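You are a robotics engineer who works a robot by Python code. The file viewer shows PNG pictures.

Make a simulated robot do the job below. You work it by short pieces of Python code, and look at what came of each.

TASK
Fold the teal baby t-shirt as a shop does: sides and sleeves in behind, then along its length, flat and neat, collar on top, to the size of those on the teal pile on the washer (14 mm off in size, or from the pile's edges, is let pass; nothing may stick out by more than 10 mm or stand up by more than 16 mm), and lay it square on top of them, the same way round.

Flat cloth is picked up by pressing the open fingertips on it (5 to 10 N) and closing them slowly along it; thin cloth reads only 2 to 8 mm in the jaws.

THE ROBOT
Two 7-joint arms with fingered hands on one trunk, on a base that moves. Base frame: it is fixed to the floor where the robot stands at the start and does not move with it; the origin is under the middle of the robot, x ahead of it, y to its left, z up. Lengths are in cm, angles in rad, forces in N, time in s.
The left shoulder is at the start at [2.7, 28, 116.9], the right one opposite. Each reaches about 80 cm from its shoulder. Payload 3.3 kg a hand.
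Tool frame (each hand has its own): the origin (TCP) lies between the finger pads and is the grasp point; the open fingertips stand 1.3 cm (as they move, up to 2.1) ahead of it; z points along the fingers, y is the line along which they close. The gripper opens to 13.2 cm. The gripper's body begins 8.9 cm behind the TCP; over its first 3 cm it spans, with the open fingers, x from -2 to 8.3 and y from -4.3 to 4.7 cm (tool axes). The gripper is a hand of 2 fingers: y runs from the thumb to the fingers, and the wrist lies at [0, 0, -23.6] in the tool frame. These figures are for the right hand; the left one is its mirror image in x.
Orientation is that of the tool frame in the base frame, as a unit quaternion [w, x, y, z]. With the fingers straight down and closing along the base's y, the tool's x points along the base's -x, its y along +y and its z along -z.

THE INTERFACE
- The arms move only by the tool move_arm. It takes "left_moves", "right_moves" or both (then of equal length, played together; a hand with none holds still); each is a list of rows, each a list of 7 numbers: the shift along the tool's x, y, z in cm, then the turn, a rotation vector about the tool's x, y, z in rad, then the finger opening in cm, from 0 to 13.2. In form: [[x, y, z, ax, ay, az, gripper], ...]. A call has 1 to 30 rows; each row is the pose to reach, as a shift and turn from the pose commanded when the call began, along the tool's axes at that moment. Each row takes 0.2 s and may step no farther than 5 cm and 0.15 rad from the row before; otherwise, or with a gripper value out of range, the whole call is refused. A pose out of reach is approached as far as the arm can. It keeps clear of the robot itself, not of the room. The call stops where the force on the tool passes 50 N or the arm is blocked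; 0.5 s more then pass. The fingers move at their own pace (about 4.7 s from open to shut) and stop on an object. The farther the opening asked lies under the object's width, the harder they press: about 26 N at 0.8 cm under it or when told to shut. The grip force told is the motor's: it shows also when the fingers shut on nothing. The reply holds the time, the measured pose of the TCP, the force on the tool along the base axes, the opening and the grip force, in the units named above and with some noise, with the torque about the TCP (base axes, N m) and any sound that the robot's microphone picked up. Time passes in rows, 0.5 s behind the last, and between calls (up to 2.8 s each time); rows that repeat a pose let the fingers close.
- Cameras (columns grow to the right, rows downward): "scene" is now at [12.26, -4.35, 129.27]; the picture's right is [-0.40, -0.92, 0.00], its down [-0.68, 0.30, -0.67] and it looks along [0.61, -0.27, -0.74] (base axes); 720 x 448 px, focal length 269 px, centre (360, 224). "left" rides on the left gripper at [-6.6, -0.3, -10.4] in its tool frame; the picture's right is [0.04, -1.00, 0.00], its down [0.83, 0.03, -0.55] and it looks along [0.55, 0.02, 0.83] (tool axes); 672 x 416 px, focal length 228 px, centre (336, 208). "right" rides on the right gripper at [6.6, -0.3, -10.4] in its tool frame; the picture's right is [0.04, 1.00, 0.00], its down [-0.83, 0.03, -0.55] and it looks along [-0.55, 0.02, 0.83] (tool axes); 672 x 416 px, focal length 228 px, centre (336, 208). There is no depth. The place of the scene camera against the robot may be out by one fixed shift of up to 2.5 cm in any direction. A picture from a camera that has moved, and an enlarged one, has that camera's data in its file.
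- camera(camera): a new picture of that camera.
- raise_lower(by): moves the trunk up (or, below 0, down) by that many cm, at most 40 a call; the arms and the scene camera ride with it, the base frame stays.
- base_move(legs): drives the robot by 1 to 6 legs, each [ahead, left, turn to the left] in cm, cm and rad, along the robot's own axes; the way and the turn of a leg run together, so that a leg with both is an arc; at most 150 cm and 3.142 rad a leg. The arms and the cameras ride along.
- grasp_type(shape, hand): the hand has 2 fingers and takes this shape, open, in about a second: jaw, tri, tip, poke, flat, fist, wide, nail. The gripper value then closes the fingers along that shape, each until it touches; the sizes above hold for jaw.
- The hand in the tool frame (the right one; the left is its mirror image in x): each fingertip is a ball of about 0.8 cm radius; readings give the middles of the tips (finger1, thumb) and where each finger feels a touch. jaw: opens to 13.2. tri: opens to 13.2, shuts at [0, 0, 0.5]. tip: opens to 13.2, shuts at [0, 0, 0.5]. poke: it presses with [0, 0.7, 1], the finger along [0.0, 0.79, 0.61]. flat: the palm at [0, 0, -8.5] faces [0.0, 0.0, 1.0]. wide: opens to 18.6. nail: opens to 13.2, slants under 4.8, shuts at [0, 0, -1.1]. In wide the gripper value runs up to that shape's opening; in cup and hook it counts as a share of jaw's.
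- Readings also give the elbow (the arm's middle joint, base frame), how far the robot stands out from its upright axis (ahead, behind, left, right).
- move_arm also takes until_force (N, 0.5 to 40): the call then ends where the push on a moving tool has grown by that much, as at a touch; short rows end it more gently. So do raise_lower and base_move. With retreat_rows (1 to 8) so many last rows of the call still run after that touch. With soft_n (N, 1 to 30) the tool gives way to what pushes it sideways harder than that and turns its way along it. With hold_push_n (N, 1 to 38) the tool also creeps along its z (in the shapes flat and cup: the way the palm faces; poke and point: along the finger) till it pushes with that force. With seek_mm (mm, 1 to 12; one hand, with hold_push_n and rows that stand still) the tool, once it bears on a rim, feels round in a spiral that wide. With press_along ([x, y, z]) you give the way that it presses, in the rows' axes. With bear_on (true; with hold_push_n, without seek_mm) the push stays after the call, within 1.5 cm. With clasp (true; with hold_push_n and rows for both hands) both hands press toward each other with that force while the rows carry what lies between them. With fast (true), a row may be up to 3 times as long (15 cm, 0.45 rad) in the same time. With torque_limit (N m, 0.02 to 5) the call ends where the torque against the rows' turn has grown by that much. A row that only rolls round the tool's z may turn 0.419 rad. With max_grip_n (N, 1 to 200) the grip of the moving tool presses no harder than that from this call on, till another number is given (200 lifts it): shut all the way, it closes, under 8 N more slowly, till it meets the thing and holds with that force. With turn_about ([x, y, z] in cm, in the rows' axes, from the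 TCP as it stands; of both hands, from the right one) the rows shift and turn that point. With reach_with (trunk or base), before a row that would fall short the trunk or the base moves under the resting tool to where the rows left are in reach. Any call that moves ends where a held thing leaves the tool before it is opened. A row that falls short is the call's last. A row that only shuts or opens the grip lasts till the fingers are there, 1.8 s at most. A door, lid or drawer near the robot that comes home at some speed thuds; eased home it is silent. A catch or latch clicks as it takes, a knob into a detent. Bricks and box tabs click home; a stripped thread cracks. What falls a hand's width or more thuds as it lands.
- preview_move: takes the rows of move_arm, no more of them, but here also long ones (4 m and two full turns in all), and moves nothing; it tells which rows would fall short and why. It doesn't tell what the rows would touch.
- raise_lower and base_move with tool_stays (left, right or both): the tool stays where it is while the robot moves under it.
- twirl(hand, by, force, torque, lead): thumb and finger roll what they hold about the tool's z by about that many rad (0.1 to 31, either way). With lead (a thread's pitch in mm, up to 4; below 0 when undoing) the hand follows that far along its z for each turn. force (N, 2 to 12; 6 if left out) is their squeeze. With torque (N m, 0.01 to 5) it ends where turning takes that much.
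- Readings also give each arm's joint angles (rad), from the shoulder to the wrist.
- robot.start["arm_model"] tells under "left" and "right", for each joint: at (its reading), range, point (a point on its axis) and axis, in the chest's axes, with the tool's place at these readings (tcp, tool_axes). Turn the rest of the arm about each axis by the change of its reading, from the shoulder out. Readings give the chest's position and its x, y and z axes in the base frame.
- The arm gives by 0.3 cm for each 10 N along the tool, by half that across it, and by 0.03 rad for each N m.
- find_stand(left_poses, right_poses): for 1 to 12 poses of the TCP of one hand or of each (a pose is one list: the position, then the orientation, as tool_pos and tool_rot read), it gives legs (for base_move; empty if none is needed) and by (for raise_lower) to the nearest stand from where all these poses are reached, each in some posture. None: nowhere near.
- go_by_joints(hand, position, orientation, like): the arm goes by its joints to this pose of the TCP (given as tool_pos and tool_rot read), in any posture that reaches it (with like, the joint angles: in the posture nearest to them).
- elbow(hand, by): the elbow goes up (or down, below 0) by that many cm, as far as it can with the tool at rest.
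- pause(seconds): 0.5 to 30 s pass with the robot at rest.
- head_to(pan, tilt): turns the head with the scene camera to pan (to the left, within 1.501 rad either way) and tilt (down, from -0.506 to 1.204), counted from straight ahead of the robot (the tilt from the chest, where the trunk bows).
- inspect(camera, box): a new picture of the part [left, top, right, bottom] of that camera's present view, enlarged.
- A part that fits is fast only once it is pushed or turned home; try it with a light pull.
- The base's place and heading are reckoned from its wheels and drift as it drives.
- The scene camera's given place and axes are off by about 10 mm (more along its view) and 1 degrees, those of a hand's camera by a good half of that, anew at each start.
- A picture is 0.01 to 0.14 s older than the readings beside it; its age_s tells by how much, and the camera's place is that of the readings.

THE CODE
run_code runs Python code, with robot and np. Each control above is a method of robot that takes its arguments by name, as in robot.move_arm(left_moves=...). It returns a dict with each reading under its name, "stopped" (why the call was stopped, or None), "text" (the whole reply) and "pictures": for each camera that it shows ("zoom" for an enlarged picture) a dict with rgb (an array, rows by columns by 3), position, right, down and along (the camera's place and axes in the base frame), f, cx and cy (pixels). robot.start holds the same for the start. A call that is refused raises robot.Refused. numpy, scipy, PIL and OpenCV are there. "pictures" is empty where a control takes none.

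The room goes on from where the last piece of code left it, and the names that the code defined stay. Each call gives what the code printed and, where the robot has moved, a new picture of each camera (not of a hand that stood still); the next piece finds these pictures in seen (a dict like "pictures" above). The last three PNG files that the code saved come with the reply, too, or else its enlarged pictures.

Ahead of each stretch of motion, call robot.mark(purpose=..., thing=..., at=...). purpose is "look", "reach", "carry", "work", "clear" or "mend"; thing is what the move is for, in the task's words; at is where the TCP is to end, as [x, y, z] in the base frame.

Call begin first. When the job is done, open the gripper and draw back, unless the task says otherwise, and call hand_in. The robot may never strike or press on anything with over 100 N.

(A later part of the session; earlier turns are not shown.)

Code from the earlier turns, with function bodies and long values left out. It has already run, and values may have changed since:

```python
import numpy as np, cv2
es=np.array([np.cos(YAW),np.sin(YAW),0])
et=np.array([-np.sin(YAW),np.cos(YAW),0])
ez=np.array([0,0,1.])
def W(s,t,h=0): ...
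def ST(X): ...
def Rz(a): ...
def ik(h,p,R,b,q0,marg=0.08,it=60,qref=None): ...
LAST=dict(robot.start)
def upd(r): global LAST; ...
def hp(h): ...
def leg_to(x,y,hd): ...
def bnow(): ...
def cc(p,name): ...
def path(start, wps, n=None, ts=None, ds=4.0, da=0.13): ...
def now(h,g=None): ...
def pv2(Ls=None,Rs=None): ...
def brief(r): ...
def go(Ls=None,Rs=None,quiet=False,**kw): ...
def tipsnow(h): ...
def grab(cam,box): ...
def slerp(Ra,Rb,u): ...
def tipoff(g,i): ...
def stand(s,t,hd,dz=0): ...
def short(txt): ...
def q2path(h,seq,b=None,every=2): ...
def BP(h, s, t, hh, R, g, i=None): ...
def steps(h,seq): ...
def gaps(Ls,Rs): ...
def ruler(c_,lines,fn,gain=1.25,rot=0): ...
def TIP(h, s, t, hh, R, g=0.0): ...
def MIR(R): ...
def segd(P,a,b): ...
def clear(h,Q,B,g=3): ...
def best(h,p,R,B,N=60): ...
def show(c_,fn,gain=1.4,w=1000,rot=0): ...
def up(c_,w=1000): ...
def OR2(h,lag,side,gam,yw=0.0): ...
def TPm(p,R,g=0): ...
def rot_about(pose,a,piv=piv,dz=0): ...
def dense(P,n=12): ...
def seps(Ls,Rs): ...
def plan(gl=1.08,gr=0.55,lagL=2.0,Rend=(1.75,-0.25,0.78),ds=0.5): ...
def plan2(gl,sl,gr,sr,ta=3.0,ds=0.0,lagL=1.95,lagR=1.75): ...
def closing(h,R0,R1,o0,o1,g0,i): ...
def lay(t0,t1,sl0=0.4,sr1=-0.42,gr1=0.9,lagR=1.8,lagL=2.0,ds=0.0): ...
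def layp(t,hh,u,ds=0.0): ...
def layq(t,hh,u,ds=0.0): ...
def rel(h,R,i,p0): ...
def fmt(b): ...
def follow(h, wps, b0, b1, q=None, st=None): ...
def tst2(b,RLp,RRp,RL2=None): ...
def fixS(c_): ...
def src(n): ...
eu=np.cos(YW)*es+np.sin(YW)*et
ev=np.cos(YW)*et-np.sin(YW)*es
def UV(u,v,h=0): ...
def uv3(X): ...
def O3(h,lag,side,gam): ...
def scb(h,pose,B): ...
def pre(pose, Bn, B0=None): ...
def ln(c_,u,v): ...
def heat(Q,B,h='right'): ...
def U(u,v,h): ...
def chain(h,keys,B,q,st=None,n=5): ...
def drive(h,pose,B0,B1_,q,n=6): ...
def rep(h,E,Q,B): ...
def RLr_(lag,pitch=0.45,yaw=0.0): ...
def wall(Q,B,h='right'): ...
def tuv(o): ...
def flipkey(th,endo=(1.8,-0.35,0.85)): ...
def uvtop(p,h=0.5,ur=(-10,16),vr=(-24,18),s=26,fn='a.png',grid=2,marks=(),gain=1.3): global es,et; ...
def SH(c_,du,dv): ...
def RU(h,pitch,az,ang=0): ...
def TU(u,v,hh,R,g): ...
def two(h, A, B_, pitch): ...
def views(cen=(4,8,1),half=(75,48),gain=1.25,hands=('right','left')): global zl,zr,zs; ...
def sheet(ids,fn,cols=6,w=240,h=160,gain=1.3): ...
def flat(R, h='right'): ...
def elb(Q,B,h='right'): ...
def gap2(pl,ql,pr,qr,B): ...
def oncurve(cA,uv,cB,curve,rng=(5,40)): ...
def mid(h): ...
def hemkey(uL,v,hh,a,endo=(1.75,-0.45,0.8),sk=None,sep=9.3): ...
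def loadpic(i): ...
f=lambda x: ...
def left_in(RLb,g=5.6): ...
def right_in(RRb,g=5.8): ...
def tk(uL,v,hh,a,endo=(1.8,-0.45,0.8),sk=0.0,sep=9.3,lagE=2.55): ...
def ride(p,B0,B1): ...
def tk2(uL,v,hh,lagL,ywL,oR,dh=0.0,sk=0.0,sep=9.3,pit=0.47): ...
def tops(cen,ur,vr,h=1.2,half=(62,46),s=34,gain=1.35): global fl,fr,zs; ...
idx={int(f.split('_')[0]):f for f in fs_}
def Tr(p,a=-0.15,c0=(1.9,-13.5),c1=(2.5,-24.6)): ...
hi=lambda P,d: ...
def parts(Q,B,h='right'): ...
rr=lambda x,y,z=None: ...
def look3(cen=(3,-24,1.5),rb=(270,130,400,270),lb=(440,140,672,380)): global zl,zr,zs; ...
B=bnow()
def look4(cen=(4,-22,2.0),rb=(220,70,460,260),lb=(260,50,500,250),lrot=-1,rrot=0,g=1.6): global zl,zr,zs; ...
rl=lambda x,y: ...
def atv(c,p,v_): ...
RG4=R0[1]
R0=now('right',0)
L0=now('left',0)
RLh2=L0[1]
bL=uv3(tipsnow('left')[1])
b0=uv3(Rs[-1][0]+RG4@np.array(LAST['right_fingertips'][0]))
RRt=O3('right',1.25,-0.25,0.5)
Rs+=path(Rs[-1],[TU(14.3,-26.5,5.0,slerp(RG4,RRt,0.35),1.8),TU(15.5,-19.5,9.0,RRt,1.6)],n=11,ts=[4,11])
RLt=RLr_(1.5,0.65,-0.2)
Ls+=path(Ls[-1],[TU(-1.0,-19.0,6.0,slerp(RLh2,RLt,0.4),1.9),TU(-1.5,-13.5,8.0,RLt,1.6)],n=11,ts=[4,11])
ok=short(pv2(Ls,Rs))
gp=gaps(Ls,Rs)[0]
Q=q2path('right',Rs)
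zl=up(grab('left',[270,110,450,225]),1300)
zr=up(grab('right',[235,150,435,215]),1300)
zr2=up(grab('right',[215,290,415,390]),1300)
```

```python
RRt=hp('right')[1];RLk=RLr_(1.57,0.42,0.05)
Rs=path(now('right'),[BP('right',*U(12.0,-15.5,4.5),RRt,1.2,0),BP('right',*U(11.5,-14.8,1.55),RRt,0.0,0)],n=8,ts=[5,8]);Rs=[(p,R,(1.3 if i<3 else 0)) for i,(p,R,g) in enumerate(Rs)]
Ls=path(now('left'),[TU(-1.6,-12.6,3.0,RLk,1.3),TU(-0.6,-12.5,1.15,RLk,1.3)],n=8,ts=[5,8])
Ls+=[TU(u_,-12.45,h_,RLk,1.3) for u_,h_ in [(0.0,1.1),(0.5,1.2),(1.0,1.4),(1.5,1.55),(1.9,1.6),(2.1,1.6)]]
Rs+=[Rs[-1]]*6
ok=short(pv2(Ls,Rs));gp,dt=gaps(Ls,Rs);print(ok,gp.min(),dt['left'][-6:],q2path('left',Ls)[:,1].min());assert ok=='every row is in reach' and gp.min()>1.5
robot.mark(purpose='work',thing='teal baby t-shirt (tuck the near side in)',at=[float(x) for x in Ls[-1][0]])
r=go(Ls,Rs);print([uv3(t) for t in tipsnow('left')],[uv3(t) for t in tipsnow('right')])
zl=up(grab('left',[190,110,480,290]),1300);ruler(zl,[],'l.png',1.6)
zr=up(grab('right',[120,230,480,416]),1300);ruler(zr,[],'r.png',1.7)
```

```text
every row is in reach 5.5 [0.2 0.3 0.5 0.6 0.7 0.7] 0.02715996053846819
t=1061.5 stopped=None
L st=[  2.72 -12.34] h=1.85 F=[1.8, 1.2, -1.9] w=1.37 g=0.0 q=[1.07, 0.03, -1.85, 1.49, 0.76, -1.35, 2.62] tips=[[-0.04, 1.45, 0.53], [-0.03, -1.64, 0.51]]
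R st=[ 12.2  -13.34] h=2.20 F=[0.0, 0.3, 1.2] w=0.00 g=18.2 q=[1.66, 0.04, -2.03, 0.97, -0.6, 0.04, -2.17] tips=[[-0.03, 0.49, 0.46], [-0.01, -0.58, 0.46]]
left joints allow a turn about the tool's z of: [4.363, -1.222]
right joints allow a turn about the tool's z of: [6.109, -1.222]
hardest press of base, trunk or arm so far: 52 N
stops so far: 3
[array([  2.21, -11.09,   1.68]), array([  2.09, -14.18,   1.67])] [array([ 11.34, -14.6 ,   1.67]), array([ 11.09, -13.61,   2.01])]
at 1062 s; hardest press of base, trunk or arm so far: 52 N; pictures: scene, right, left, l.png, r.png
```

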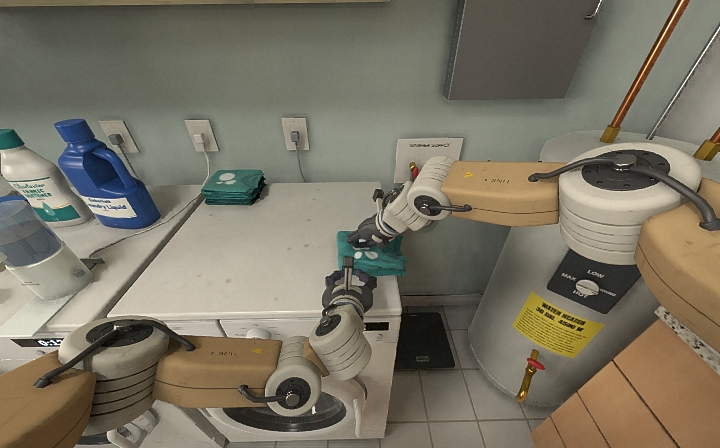

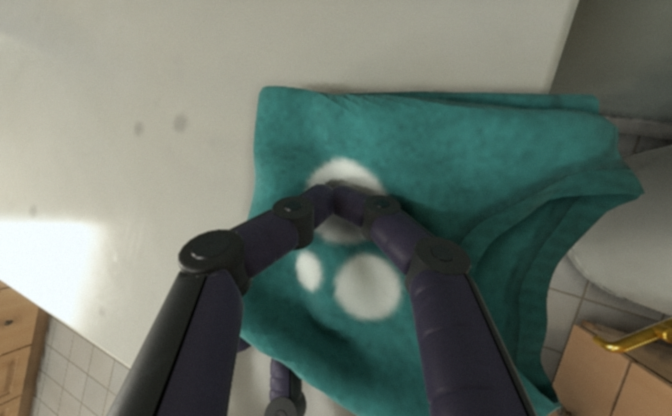

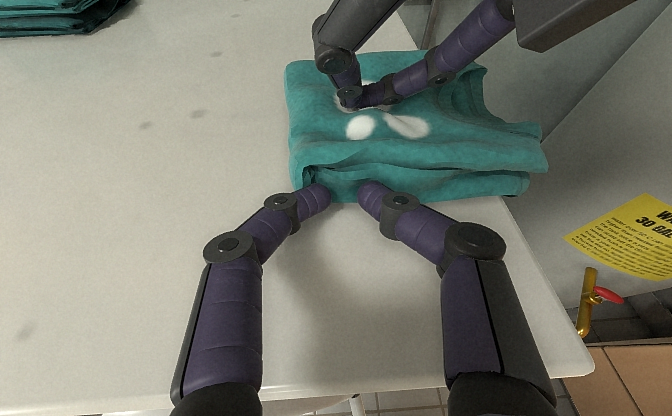

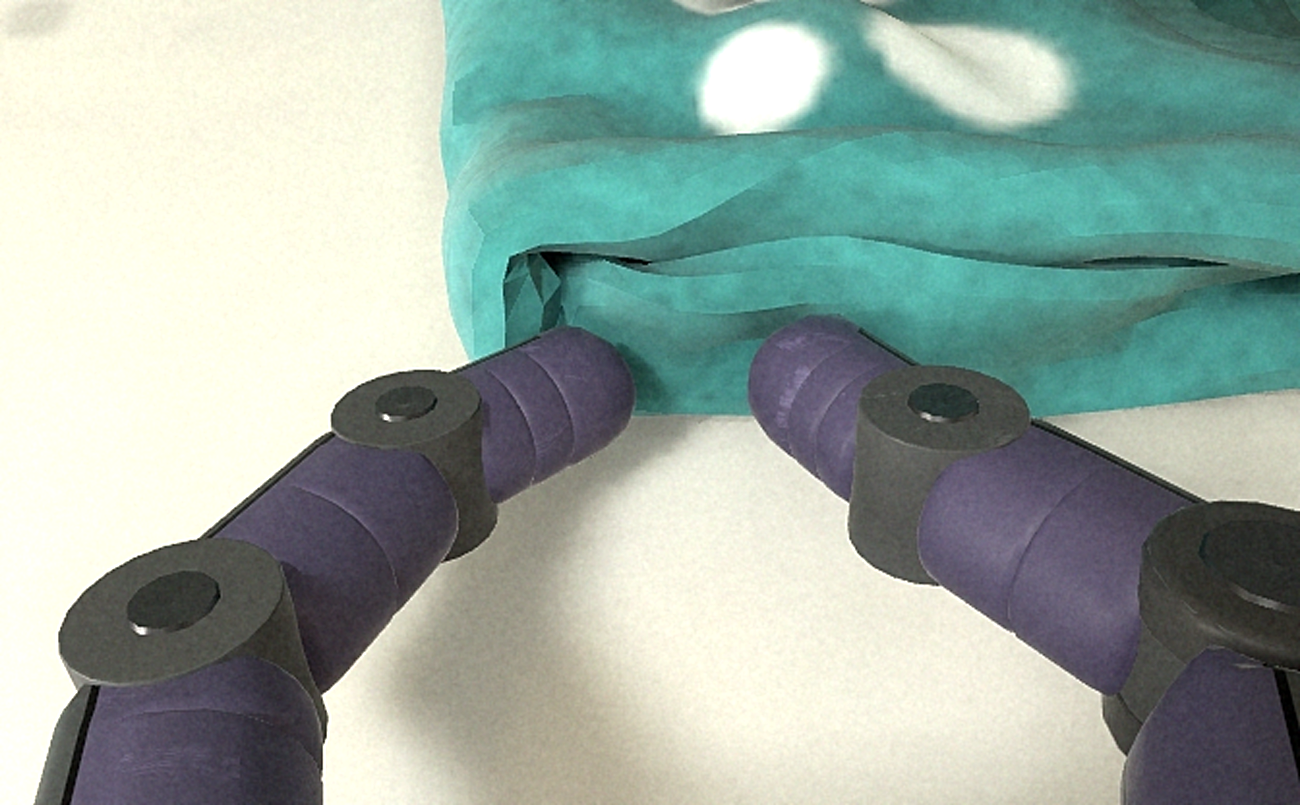

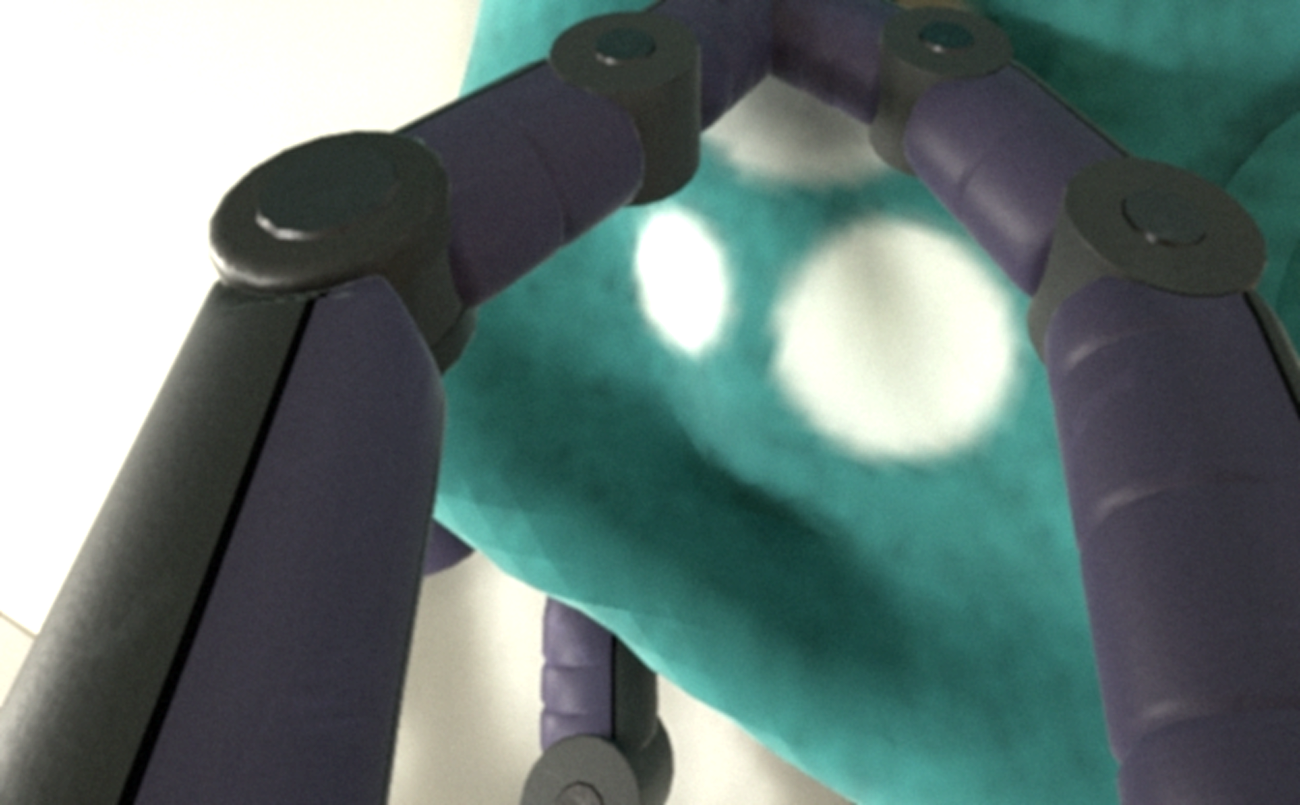

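```python
Ls=[TU(u_,-12.45,h_,RLk,1.3) for u_,h_ in [(1.7,1.7),(1.0,1.8),(0.0,2.0),(-1.2,2.4),(-2.0,2.8)]]
robot.mark(purpose='clear',thing='teal baby t-shirt (near side)',at=[float(x) for x in Ls[-1][0]])
r=go(Ls,None)
zl=up(grab('left',[250,60,530,230]),1300);ruler(zl,[],'a.png',1.6)
fl=cc(robot.camera(camera='left')['pictures']['left'],'left');uvtop(fl,h=0.6,ur=(-3,9),vr=(-28,-5),s=50,fn='l.png',grid=1)
fr=cc(robot.camera(camera='right')['pictures']['right'],'right');uvtop(fr,h=1.6,ur=(-3,20),vr=(-28,-5),s=40,fn='r.png',grid=2);print(uv3(fl['position']),uv3(fr['position']))
```

```text
t=1063.0 stopped=None
L st=[ -1.24 -12.69] h=2.98 F=[2.1, 1.4, -2.3] w=1.37 g=0.0 q=[1.21, -0.02, -2.12, 1.64, 1.04, -1.55, 2.61] tips=[[-0.04, 1.45, 0.53], [-0.03, -1.64, 0.51]]
R st=[ 12.2  -13.35] h=2.20 F=[-0.1, 0.4, 1.1] w=0.00 g=17.9 q=[1.66, 0.04, -2.03, 0.96, -0.6, 0.04, -2.17] tips=[[-0.03, 0.49, 0.46], [-0.01, -0.58, 0.46]]
left joints allow a turn about the tool's z of: [6.283, -0.873]
hardest press of base, trunk or arm so far: 52 N
stops so far: 3
[ -9.24 -12.05  13.22] [ 11.65 -17.68  13.2 ]
at 1063 s; hardest press of base, trunk or arm so far: 52 N; pictures: scene, left, a.png, l.png, r.png
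```

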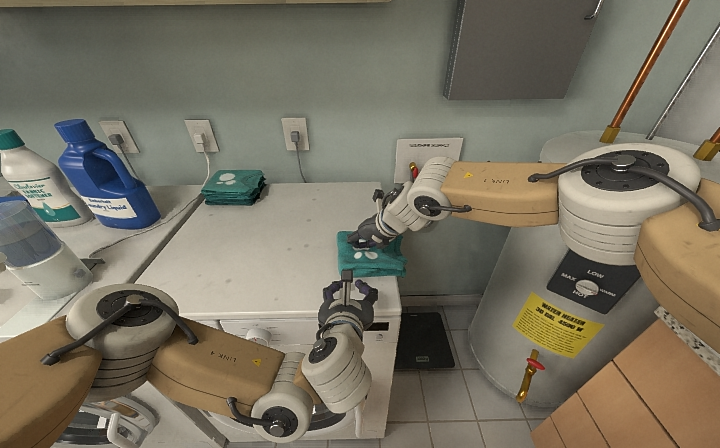

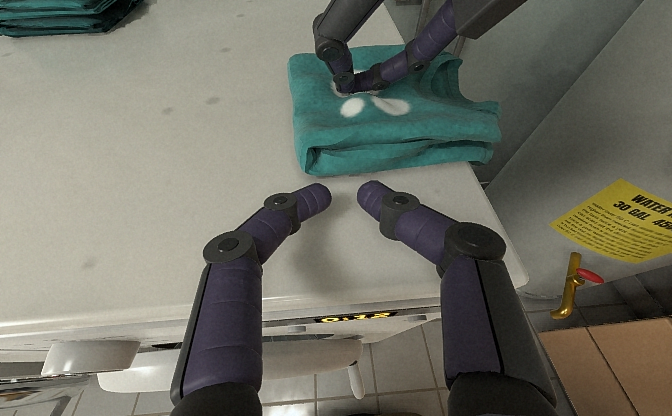

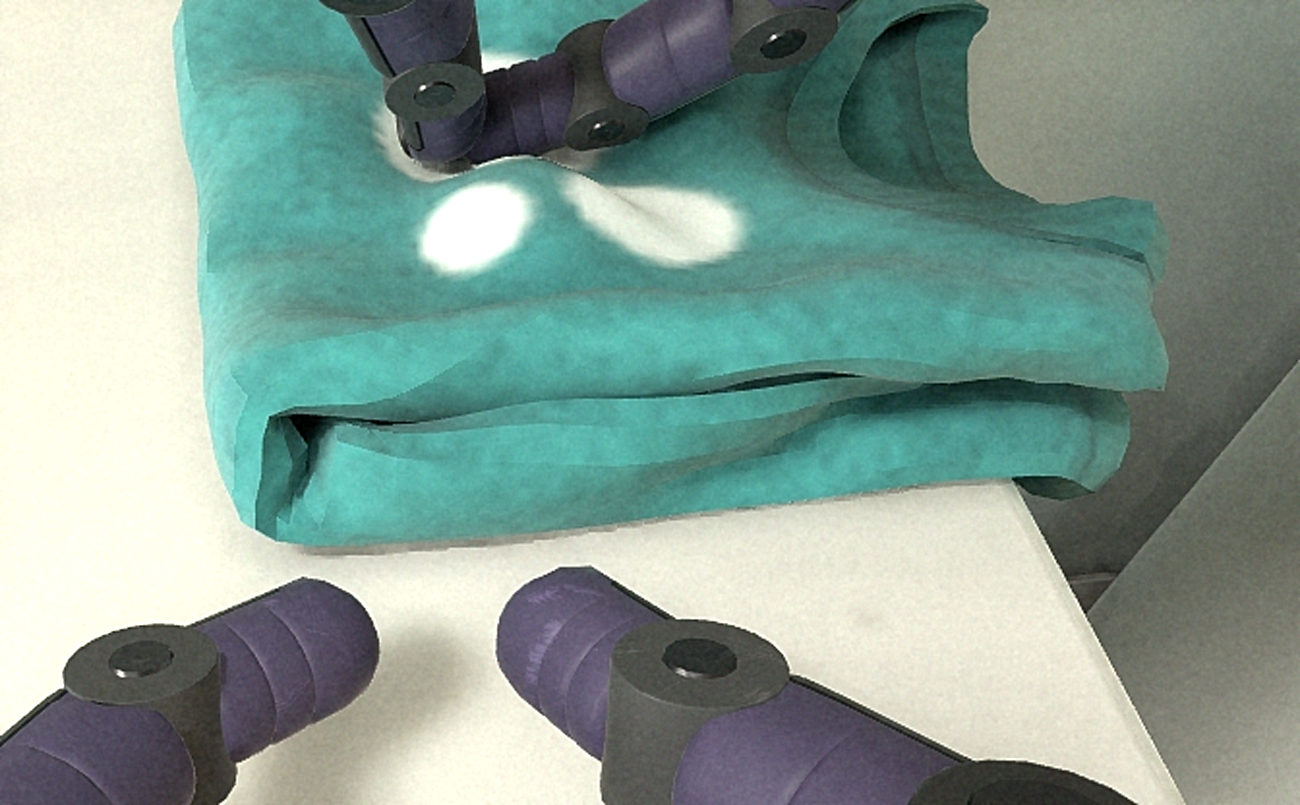

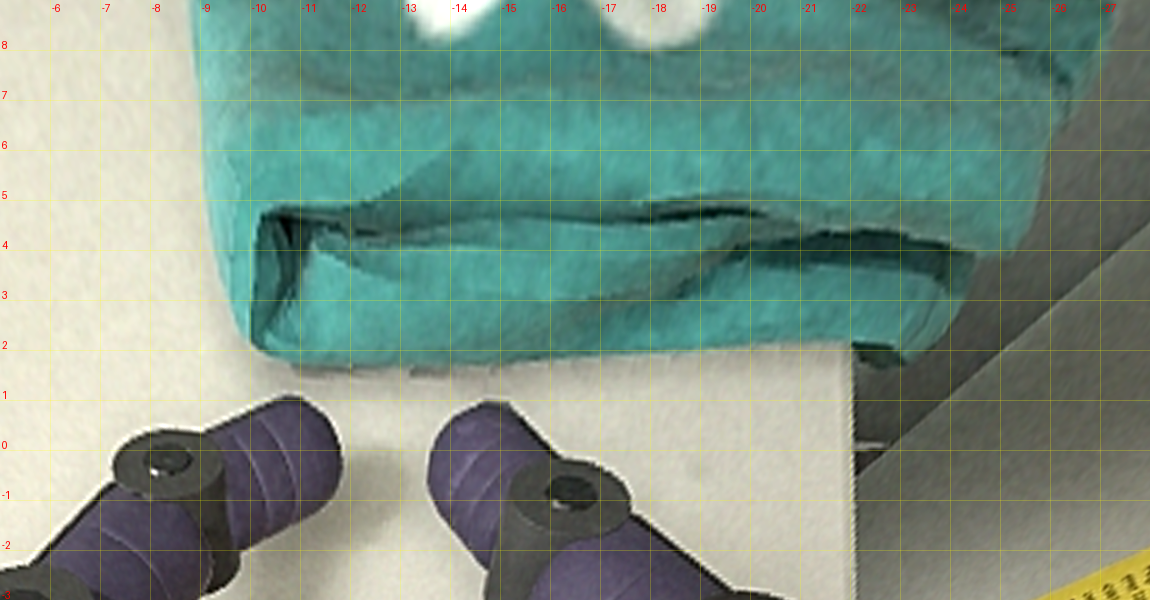

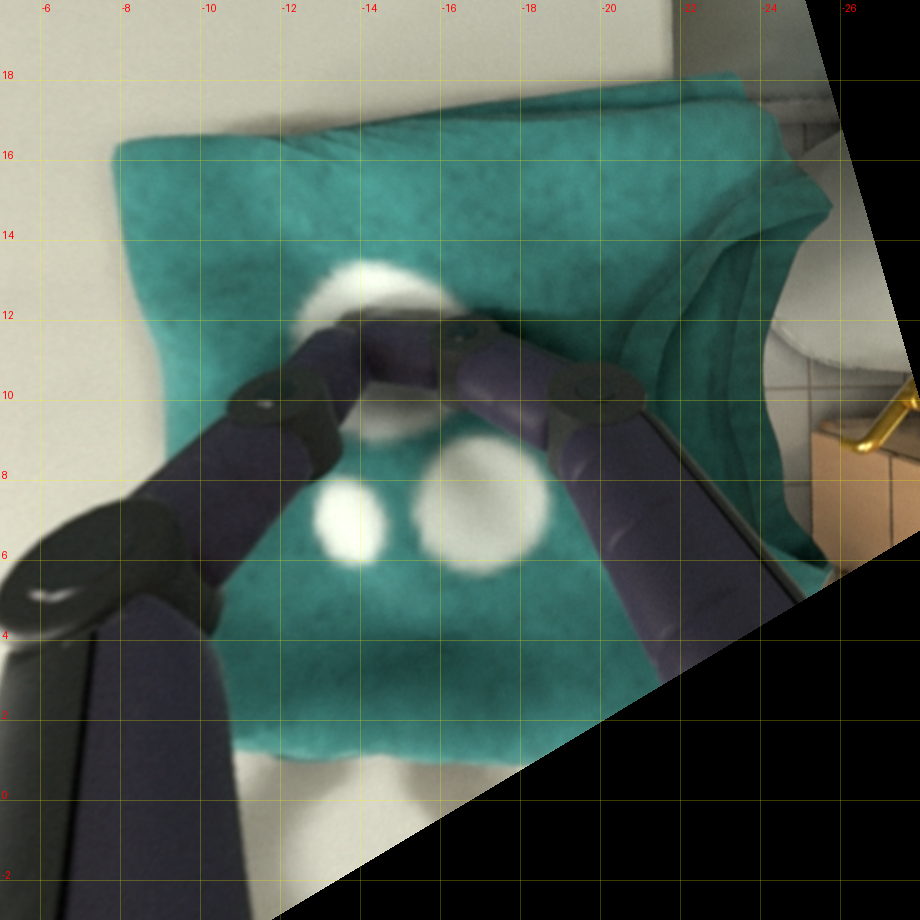

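```python
RLp=RLr_(1.55,0.62,-0.15)
Ls=path(now('left'),[TU(0.5,-12.2,5.8,slerp(RLk,RLp,0.5),1.3),TU(5.6,-11.8,5.2,RLp,0),TU(6.3,-11.8,1.85,RLp,0)],n=9,ts=[2.5,6,9]);Ls=[(p,R,(1.3 if i<2 else 0)) for i,(p,R,g) in enumerate(Ls)]
R0=now('right',0);R1=(R0[0]-0.1*ez,R0[1],0);Rs=[R0]*7+[R1]*2
def rig(P,a,c0,d):  # pose moved rigidly with the packet: turn a about c0 (uv), then shift d (uv)
    C=W(*U(*c0,0));Rr=Rz(a);return (C+Rr@(P[0]-C)+d[0]*eu+d[1]*ev,Rr@P[1],P[2])
f=lambda x:x*x*(3-2*x);n=9;L1=Ls[-1]
Ls+=[rig(L1,-0.17*f((i+1)/n),(9.5,-16),np.array([0.5,6.5])*f((i+1)/n)) for i in range(n)];Rs+=[rig(R1,-0.17*f((i+1)/n),(9.5,-16),np.array([0.5,6.5])*f((i+1)/n)) for i in range(n)]
ok=short(pv2(Ls,Rs));gp=gaps(Ls,Rs)[0];print(ok,gp,q2path('right',Rs)[-1].round(2),q2path('left',Ls)[:,1].min())
```

```text
[('right', '17, 18', " meet the robot's body")] [5.7 4.5 4.2 2.9 2.  1.4 1.2 1.4 2.3 2.3 2.3 2.3 2.3 2.3 2.3 2.3 2.3 2.3] [ 1.56 -0.33 -2.08  0.45 -0.69  0.12 -2.06] -0.03623226362235693
at 1063 s; hardest press of base, trunk or arm so far: 52 N; pictures: scene
```

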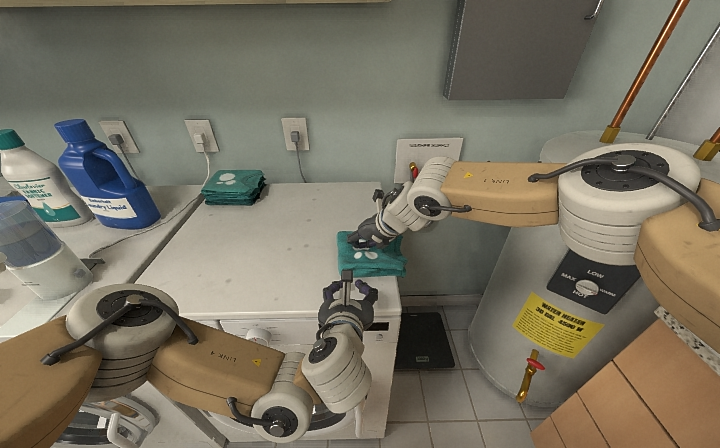

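```python
Ls=Ls[:9];Rs=Rs[:9];n=6;dd=np.array([-2.5,1.2])
Ls+=[rig(L1,-0.15*f((i+1)/n),(9.5,-16),dd*f((i+1)/n)) for i in range(n)];Rs+=[rig(R1,-0.15*f((i+1)/n),(9.5,-16),dd*f((i+1)/n)) for i in range(n)]
ok=short(pv2(Ls,Rs));gp=gaps(Ls,Rs)[0];print(ok,gp.min(),q2path('right',Rs)[-1].round(2));assert ok=='every row is in reach'
robot.mark(purpose='carry',thing='teal baby t-shirt (slide it off the edge, toward the pile)',at=[float(x) for x in Rs[-1][0]+3*es+10*et])
r=go(Ls,Rs)
assert abs(r['left_ft_force'][2]+1.9)<10 and r['right_ft_force'][2]<10
x0,y0,h0=LAST['robot x, y, heading'];d2=3.0*es+10*et
r=upd(robot.base_move(legs=[leg_to(x0+d2[0],y0+d2[1],h0)]));brief(r);B=bnow();print(B,ST(np.array([*B[:2],0])),[uv3(t) for t in tipsnow('left')],[uv3(t) for t in tipsnow('right')])
tops((11,-5,1),(-2,24),(-18,8),h=1.0)
```

```text
every row is in reach 1.2 [ 1.66  0.03 -1.99  1.11 -0.69 -0.18 -1.97]
t=1066.9 stopped=None
L st=[ 4.88 -9.56] h=2.10 F=[2.2, 0.2, -1.4] w=0.00 g=18.3 q=[0.52, 0.01, -0.63, 1.63, -0.14, -1.09, 1.98] tips=[[0.0, 0.59, 0.46], [0.05, -0.51, 0.4]]
R st=[  9.86 -12.56] h=2.13 F=[0.5, 0.5, 1.0] w=0.00 g=18.3 q=[1.67, 0.02, -1.98, 1.12, -0.7, -0.18, -1.96] tips=[[-0.03, 0.49, 0.46], [-0.01, -0.58, 0.46]]
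left joints allow a turn about the tool's z of: [6.283, -0.524]
right joints allow a turn about the tool's z of: [5.585, -1.396]
hardest press of base, trunk or arm so far: 52 N
stops so far: 3
t=1068.4 stopped=None
L st=[7.83 0.74] h=2.09 F=[1.6, 0.2, -1.2] w=0.00 g=18.4 q=[0.52, 0.01, -0.62, 1.63, -0.14, -1.09, 1.98] tips=[[0.0, 0.59, 0.46], [0.05, -0.51, 0.4]]
R st=[12.91 -2.36] h=2.09 F=[-0.3, -0.1, 1.2] w=0.00 g=18.3 q=[1.67, 0.02, -1.98, 1.11, -0.7, -0.18, -1.96] tips=[[-0.03, 0.49, 0.46], [-0.01, -0.58, 0.46]]
hardest press of base, trunk or arm so far: 52 N
stops so far: 3
(-0.47, -30.0, 0.229, 0.25) [-46.73110067  -8.98005877] [array([8.44, 0.48, 1.83]), array([ 7.95, -0.51,  1.81])] [array([12.93, -3.76,  1.56]), array([12.83, -2.75,  1.9 ])]
at 1068 s; hardest press of base, trunk or arm so far: 52 N; pictures: scene, right, left, s.png, r.png, l.png
```

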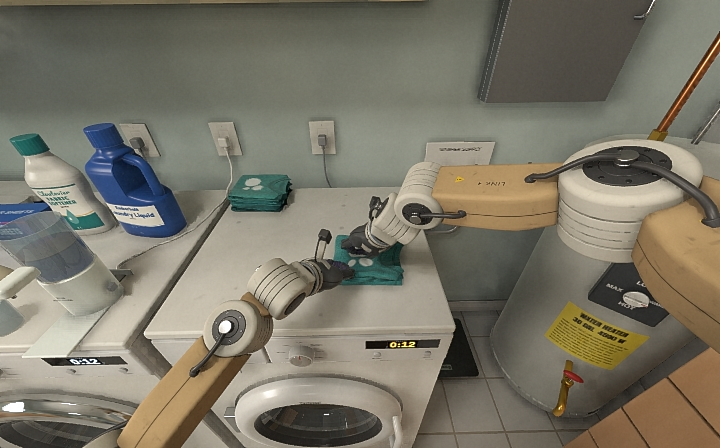

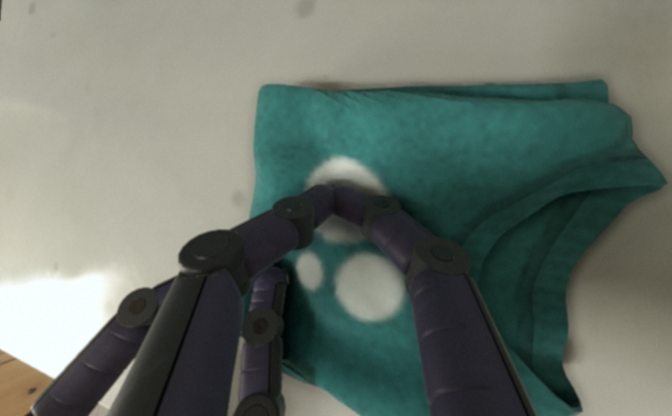

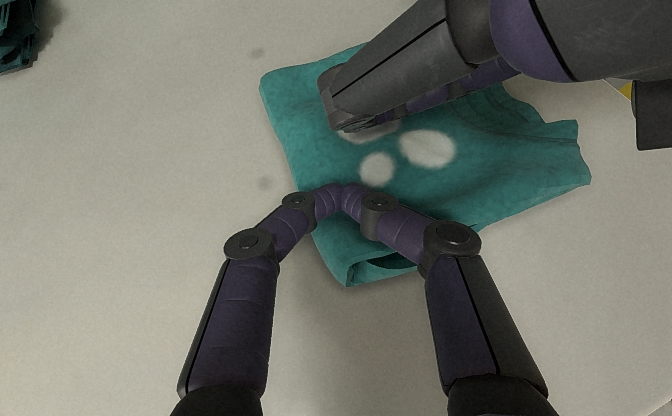

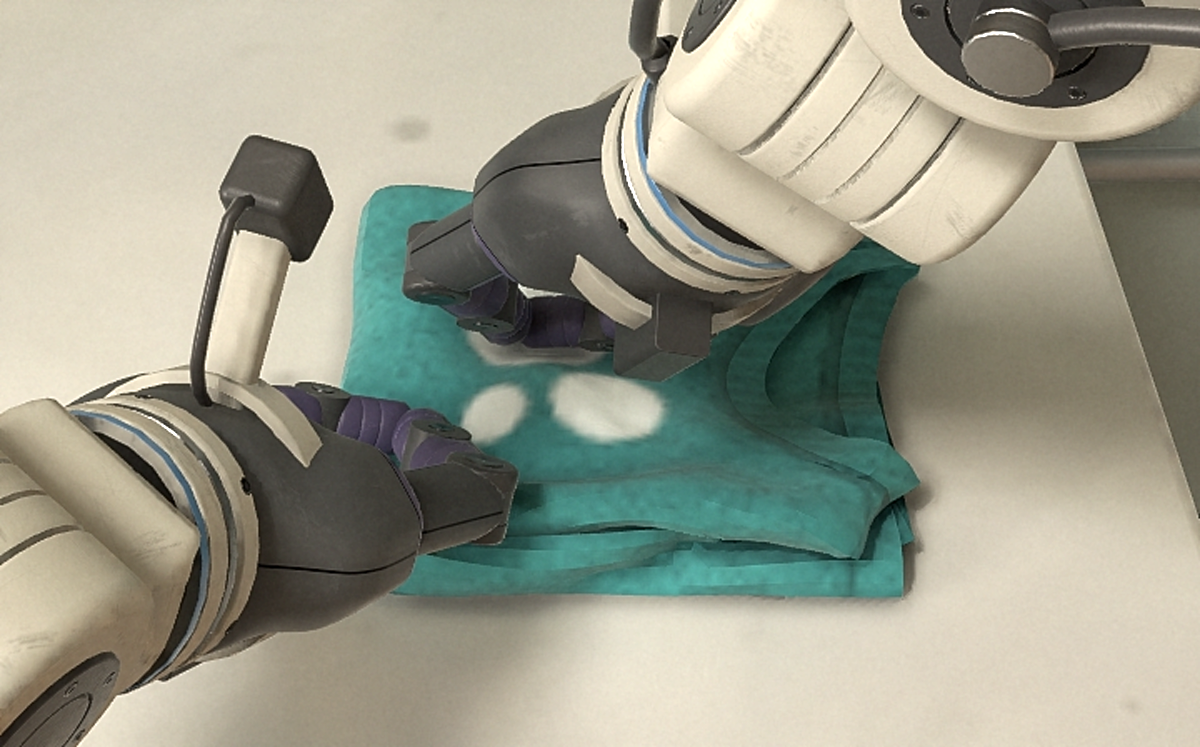

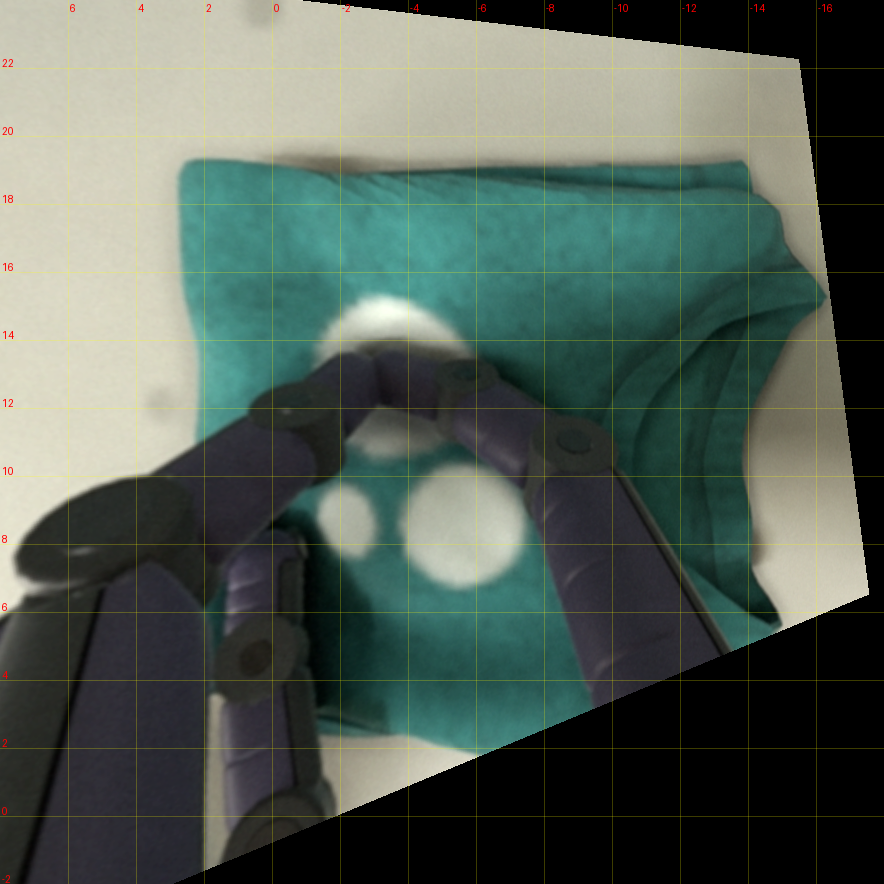

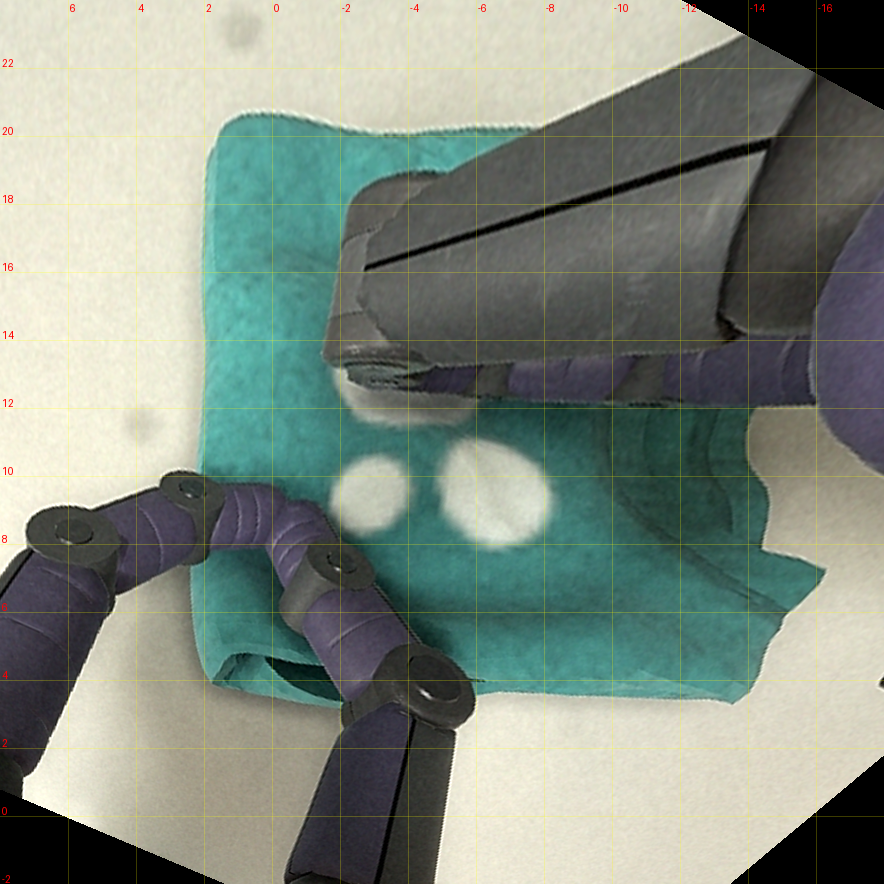

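```python
B=bnow();RLp2=RLr_(1.55,0.62,-0.3)
Ls=path(now('left',0),[TU(8.0,-1.0,4.6,hp('left')[1],0),TU(9.6,-8.8,4.4,RLp2,0),TU(10.2,-9.6,1.5,RLp2,0)],n=11,ts=[2,8,11])
for o in ((1.5,-0.1,0.1),(1.5,-0.1,0.25),(1.5,-0.25,0.3),(1.5,0.0,0.0),(1.35,-0.2,0.2)):
    RV=O3('right',*o)
    Rs=path(now('right',0),[TU(15,-5,6.0,slerp(hp('right')[1],RV,0.3),1.3),TU(20.8,-10.3,4.5,RV,2.2),TU(20.9,-10.8,1.1,RV,2.2)],n=11,ts=[3,8,11]);R2=[TU(18.6,-10.8,1.5,RV,2.2)]
    Q=q2path('right',Rs+R2);print(o,short(pv2(Ls+Ls[-1:],Rs+R2)),Q[-2].round(2),gaps(Ls+Ls[-1:],Rs+R2)[0].min(),[uv3(Rs[-1][0]+RV@tipoff(2.2,i)).round(1).tolist() for i in (0,1)])
```

```text
(1.5, -0.1, 0.1) [('right', '5, 6, 7, 8, 9, 10, 11, 12', '(1 is at the shoulder)')] [ 1.62 -0.23 -2.55  0.3  -0.7   0.78 -2.09] 2.0 [[21.1, -12.6, 0.9], [20.7, -8.9, 1.2]]
(1.5, -0.1, 0.25) [('right', '5, 6, 7, 8, 9, 10, 11, 12', " meet the robot's body")] [ 1.61 -0.25 -2.55  0.3  -0.67  0.69 -2.07] 1.9 [[21.1, -12.6, 0.9], [20.7, -8.9, 1.2]]
(1.5, -0.25, 0.3) [('right', '6, 7, 8, 9, 10, 11, 12', '(1 is at the shoulder)')] [ 1.6  -0.23 -2.55  0.3  -0.61  0.68 -2.19] 2.4 [[21.4, -12.6, 0.9], [20.4, -8.9, 1.2]]
(1.5, 0.0, 0.0) [('right', '4, 5, 6, 7, 8, 9, 10, 11, 12', " meet the robot's body")] [ 1.63 -0.23 -2.55  0.3  -0.71  0.84 -2.  ] 1.8 [[20.9, -12.6, 0.9], [20.9, -8.8, 1.2]]
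(1.35, -0.2, 0.2) [('right', '6, 7, 8, 9, 10, 11, 12', '(1 is at the shoulder)')] [ 1.59 -0.17 -2.55  0.3  -0.49  0.8  -2.06] 3.1 [[21.3, -12.6, 0.7], [20.5, -8.9, 1.5]]
at 1068 s; hardest press of base, trunk or arm so far: 52 N; pictures: scene
```

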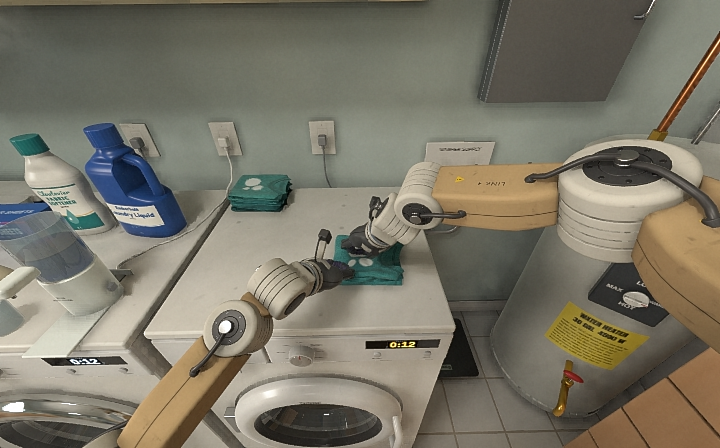

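```python
dz=B[3];qR=np.array(LAST['right_joint angles']);qL=np.array(LAST['left_joint angles'])
for b_ in [(-45.5,-9,0.4),(-45,-9,0.5),(-45,-12,0.5),(-44.5,-10,0.6),(-45,-6,0.55)]:
    BB=stand(*b_,dz);print(b_)
    for h,p,q0 in (('left',now('left',0),qL),('left',TU(10.2,-9.6,1.5,RLr_(1.55,0.62,-0.5),0),qL),('right',TU(20.9,-10.8,1.1,O3('right',1.5,-0.1,0.15),2.2),qR),('right',TU(20.9,-10.8,1.1,O3('right',1.5,-0.1,0.0),2.2),qR)):
        q,e,P=ik(h,p[0],p[1],BB,q0,marg=0.02);print('   ',h,q.round(2),np.round(e,2),[np.round(x,1) for x in clear(h,q[None],BB)])
```

```text
(-45.5, -9, 0.4)
    left [ 0.58 -0.13 -0.71  1.45 -0.17 -1.    1.95] 0.0 [array([30.]), array([4.7]), array([1.9])]
    left [ 0.75 -0.34 -0.7   1.03 -0.28 -0.78  1.9 ] 0.01 [array([31.4]), array([4.3]), array([-0.])]
    right [ 1.78  0.01 -2.55  0.7  -0.61  0.73 -1.87] 6.72 [array([52.2]), array([9.3]), array([7.9])]
    right [ 1.67 -0.08 -2.55  0.34 -0.74  1.06 -2.  ] 11.92 [array([50.4]), array([10.3]), array([6.7])]
(-45, -9, 0.5)
    left [ 0.62 -0.22 -0.74  1.33 -0.21 -0.94  1.94] 0.0 [array([31.1]), array([4.7]), array([0.7])]
    left [ 0.91 -0.38 -0.91  0.84 -0.37 -0.62  2.16] 0.01 [array([30.3]), array([4.3]), array([-0.])]
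    right [ 1.63 -0.02 -2.55  0.3  -0.93  0.86 -2.2 ] 1.17 [array([51.6]), array([8.8]), array([7.5])]
    right [ 1.66 -0.   -2.55  0.33 -0.89  1.04 -2.13] 8.13 [array([51.2]), array([9.7]), array([7.8])]
(-45, -12, 0.5)
    left [ 0.6  -0.18 -0.65  1.37 -0.3  -0.95  1.93] 0.0 [array([31.8]), array([4.7]), array([1.3])]
    left [ 0.78 -0.38 -0.65  0.94 -0.37 -0.73  1.85] 0.0 [array([34.]), array([4.3]), array([-0.4])]
    right [ 1.64 -0.07 -2.55  0.3  -0.88  0.89 -2.1 ] 3.58 [array([52.3]), array([9.2]), array([6.9])]
    right [ 1.68 -0.02 -2.55  0.39 -0.82  0.98 -2.04] 7.53 [array([52.2]), array([9.6]), array([7.5])]
(-44.5, -10, 0.6)
    left [ 0.66 -0.29 -0.74  1.22 -0.26 -0.89  1.92] 0.01 [array([32.]), array([4.7]), array([-0.2])]
    left [ 1.18 -0.38 -1.47  0.78 -0.41 -0.33  2.78] 1.27 [array([29.]), array([4.3]), array([0.8])]
    right [ 1.73  0.24 -2.22  0.65 -1.08  0.5  -2.25] 0.01 [array([53.]), array([9.]), array([10.5])]
    right [ 1.66  0.08 -2.55  0.33 -1.    1.   -2.23] 4.03 [array([51.5]), array([9.3]), array([8.9])]
(-45, -6, 0.55)
    left [ 0.67 -0.32 -0.84  1.21 -0.14 -0.9   1.94] 0.02 [array([29.9]), array([4.7]), array([-0.6])]
    left [ 1.07 -0.38 -1.28  0.78 -0.42 -0.46  2.58] 4.08 [array([26.4]), array([3.3]), array([0.5])]
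    right [ 1.73  0.24 -2.27  0.63 -1.06  0.54 -2.31] 0.02 [array([52.7]), array([9.]), array([10.6])]
    right [ 1.66  0.1  -2.55  0.33 -1.    1.01 -2.29] 4.55 [array([51.2]), array([9.4]), array([9.1])]
at 1068 s; hardest press of base, trunk or arm so far: 52 N; pictures: none, as the robot has not moved
```

```python
import inspect as _insp
tops((11,-6,1.5),(-2,24),(-20,6),h=1.8)
print(mid('left'),mid('right'),bnow())
```

```text
[ 8.19 -0.01  1.82] [12.88 -3.26  1.73] (-0.47, -30.0, 0.229, 0.25)
at 1068 s; hardest press of base, trunk or arm so far: 52 N; pictures: s.png, r.png, l.png
```

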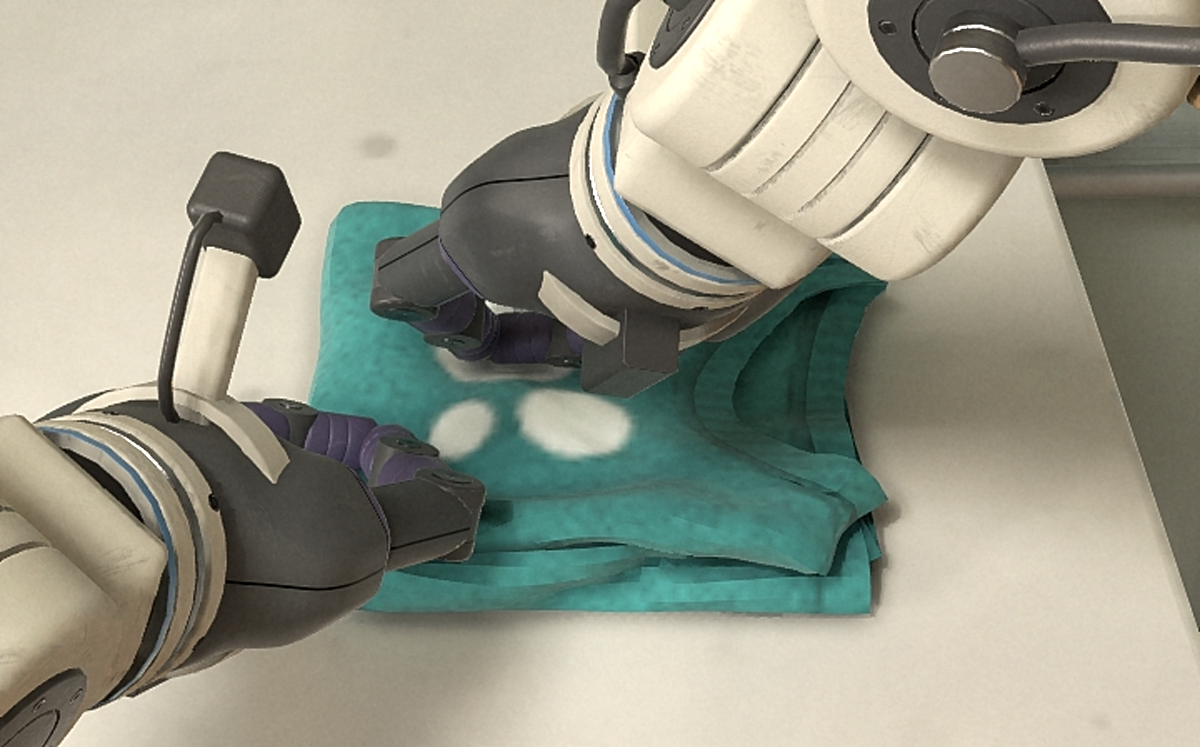

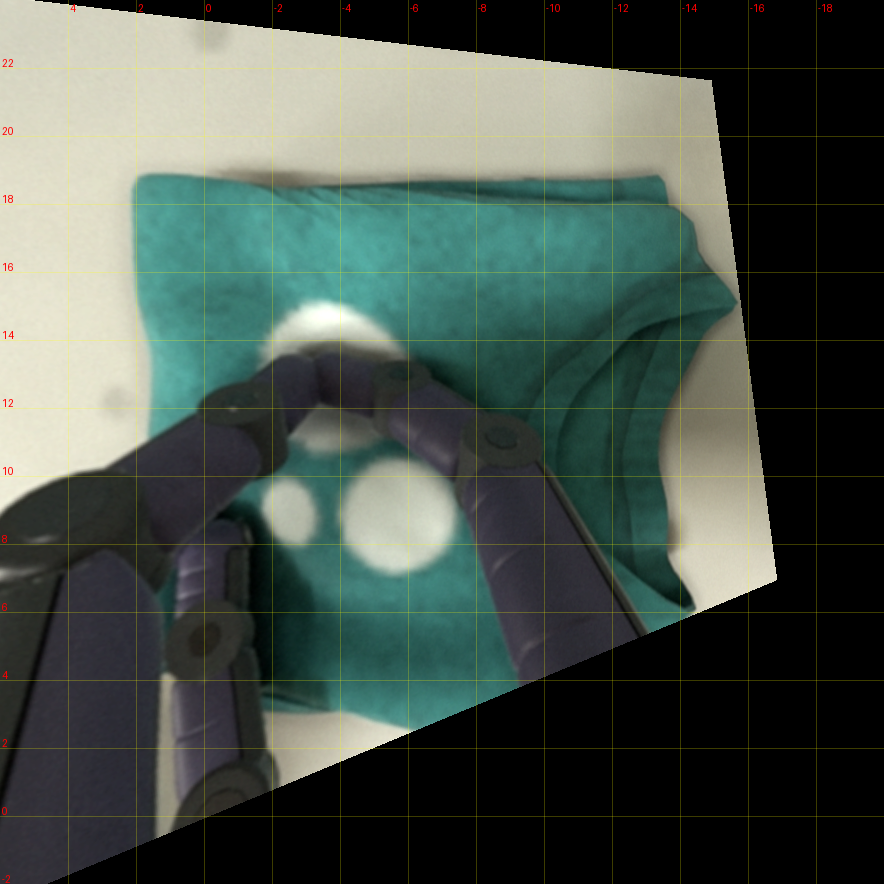

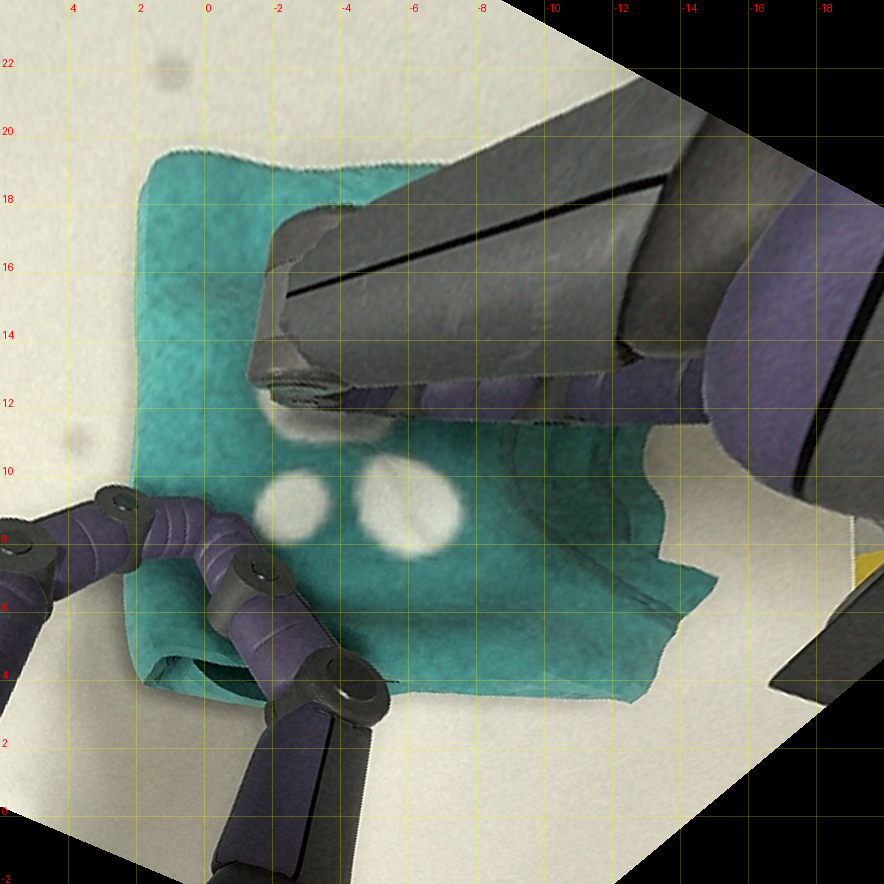

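```python
import os
ks=sorted(idx);print(len(ks),ks[:3],ks[-3:],len(os.listdir('pics')))
print([(k,idx[k]) for k in ks[::30]])
```

```text
1573 [0, 1, 2] [2330, 2331, 2332] 5170
[(0, '000_right.png'), (64, '064_zoom.png'), (150, '150_zoom.png'), (201, '201_left.png'), (243, '243_zoom.png'), (286, '286_zoom.png'), (355, '355_zoom.png'), (443, '443_scene.png'), (487, '487_zoom.png'), (530, '530_zoom.png'), (579, '579_zoom.png'), (628, '628_zoom.png'), (669, '669_zoom.png'), (715, '715_zoom.png'), (761, '761_scene.png'), (811, '811_scene.png'), (851, '851_right.png'), (889, '889_scene.png'), (929, '929_right.png'), (976, '976_zoom.png'), (1014, '1014_scene.png'), (1057, '1057_left.png'), (1101, '1101_scene.png'), (1143, '1143_scene.png'), (1180, '1180_zoom.png'), (1232, '1232_right.png'), (1271, '1271_right.png'), (1319, '1319_zoom.png'), (1363, '1363_zoom.png'), (1401, '1401_right.png'), (1437, '1437_zoom.png'), (1478, '1478_right.png'), (1514, '1514_zoom.png'), (1551, '1551_zoom.png'), (1591, '1591_right.png'), (1632, '1632_left.png'), (1673, '1673_right.png'), (1713, '1713_left.png'), (1758, '1758_zoom.png'), (1804, '1804_left.png'), (1850, '1850_right.png'), (1895, '1895_zoom.png'), (1936, '1936_zoom.png'), (1975, '1975_zoom.png'), (2015, '2015_zoom.png'), (2052, '2052_zoom.png'), (2088, '2088_zoom.png'), (2128, '2128_right.png'), (2165, '2165_zoom.png'), (2198, '2198_left.png'), (2242, '2242_scene.png'), (2279, '2279_right.png'), (2318, '2318_left.png')]
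at 1068 s; hardest press of base, trunk or arm so far: 52 N; pictures: none, as the robot has not moved
```

```python
z_=[k for k in ks if 'zoom' in idx[k] and 500<=k<=720];print(len(z_))
sheet(z_[:48],'a.png',cols=8,w=200,h=140);sheet(z_[48:96],'b.png',cols=8,w=200,h=140)
```

```text
100
at 1068 s; hardest press of base, trunk or arm so far: 52 N; pictures: a.png, b.png
```

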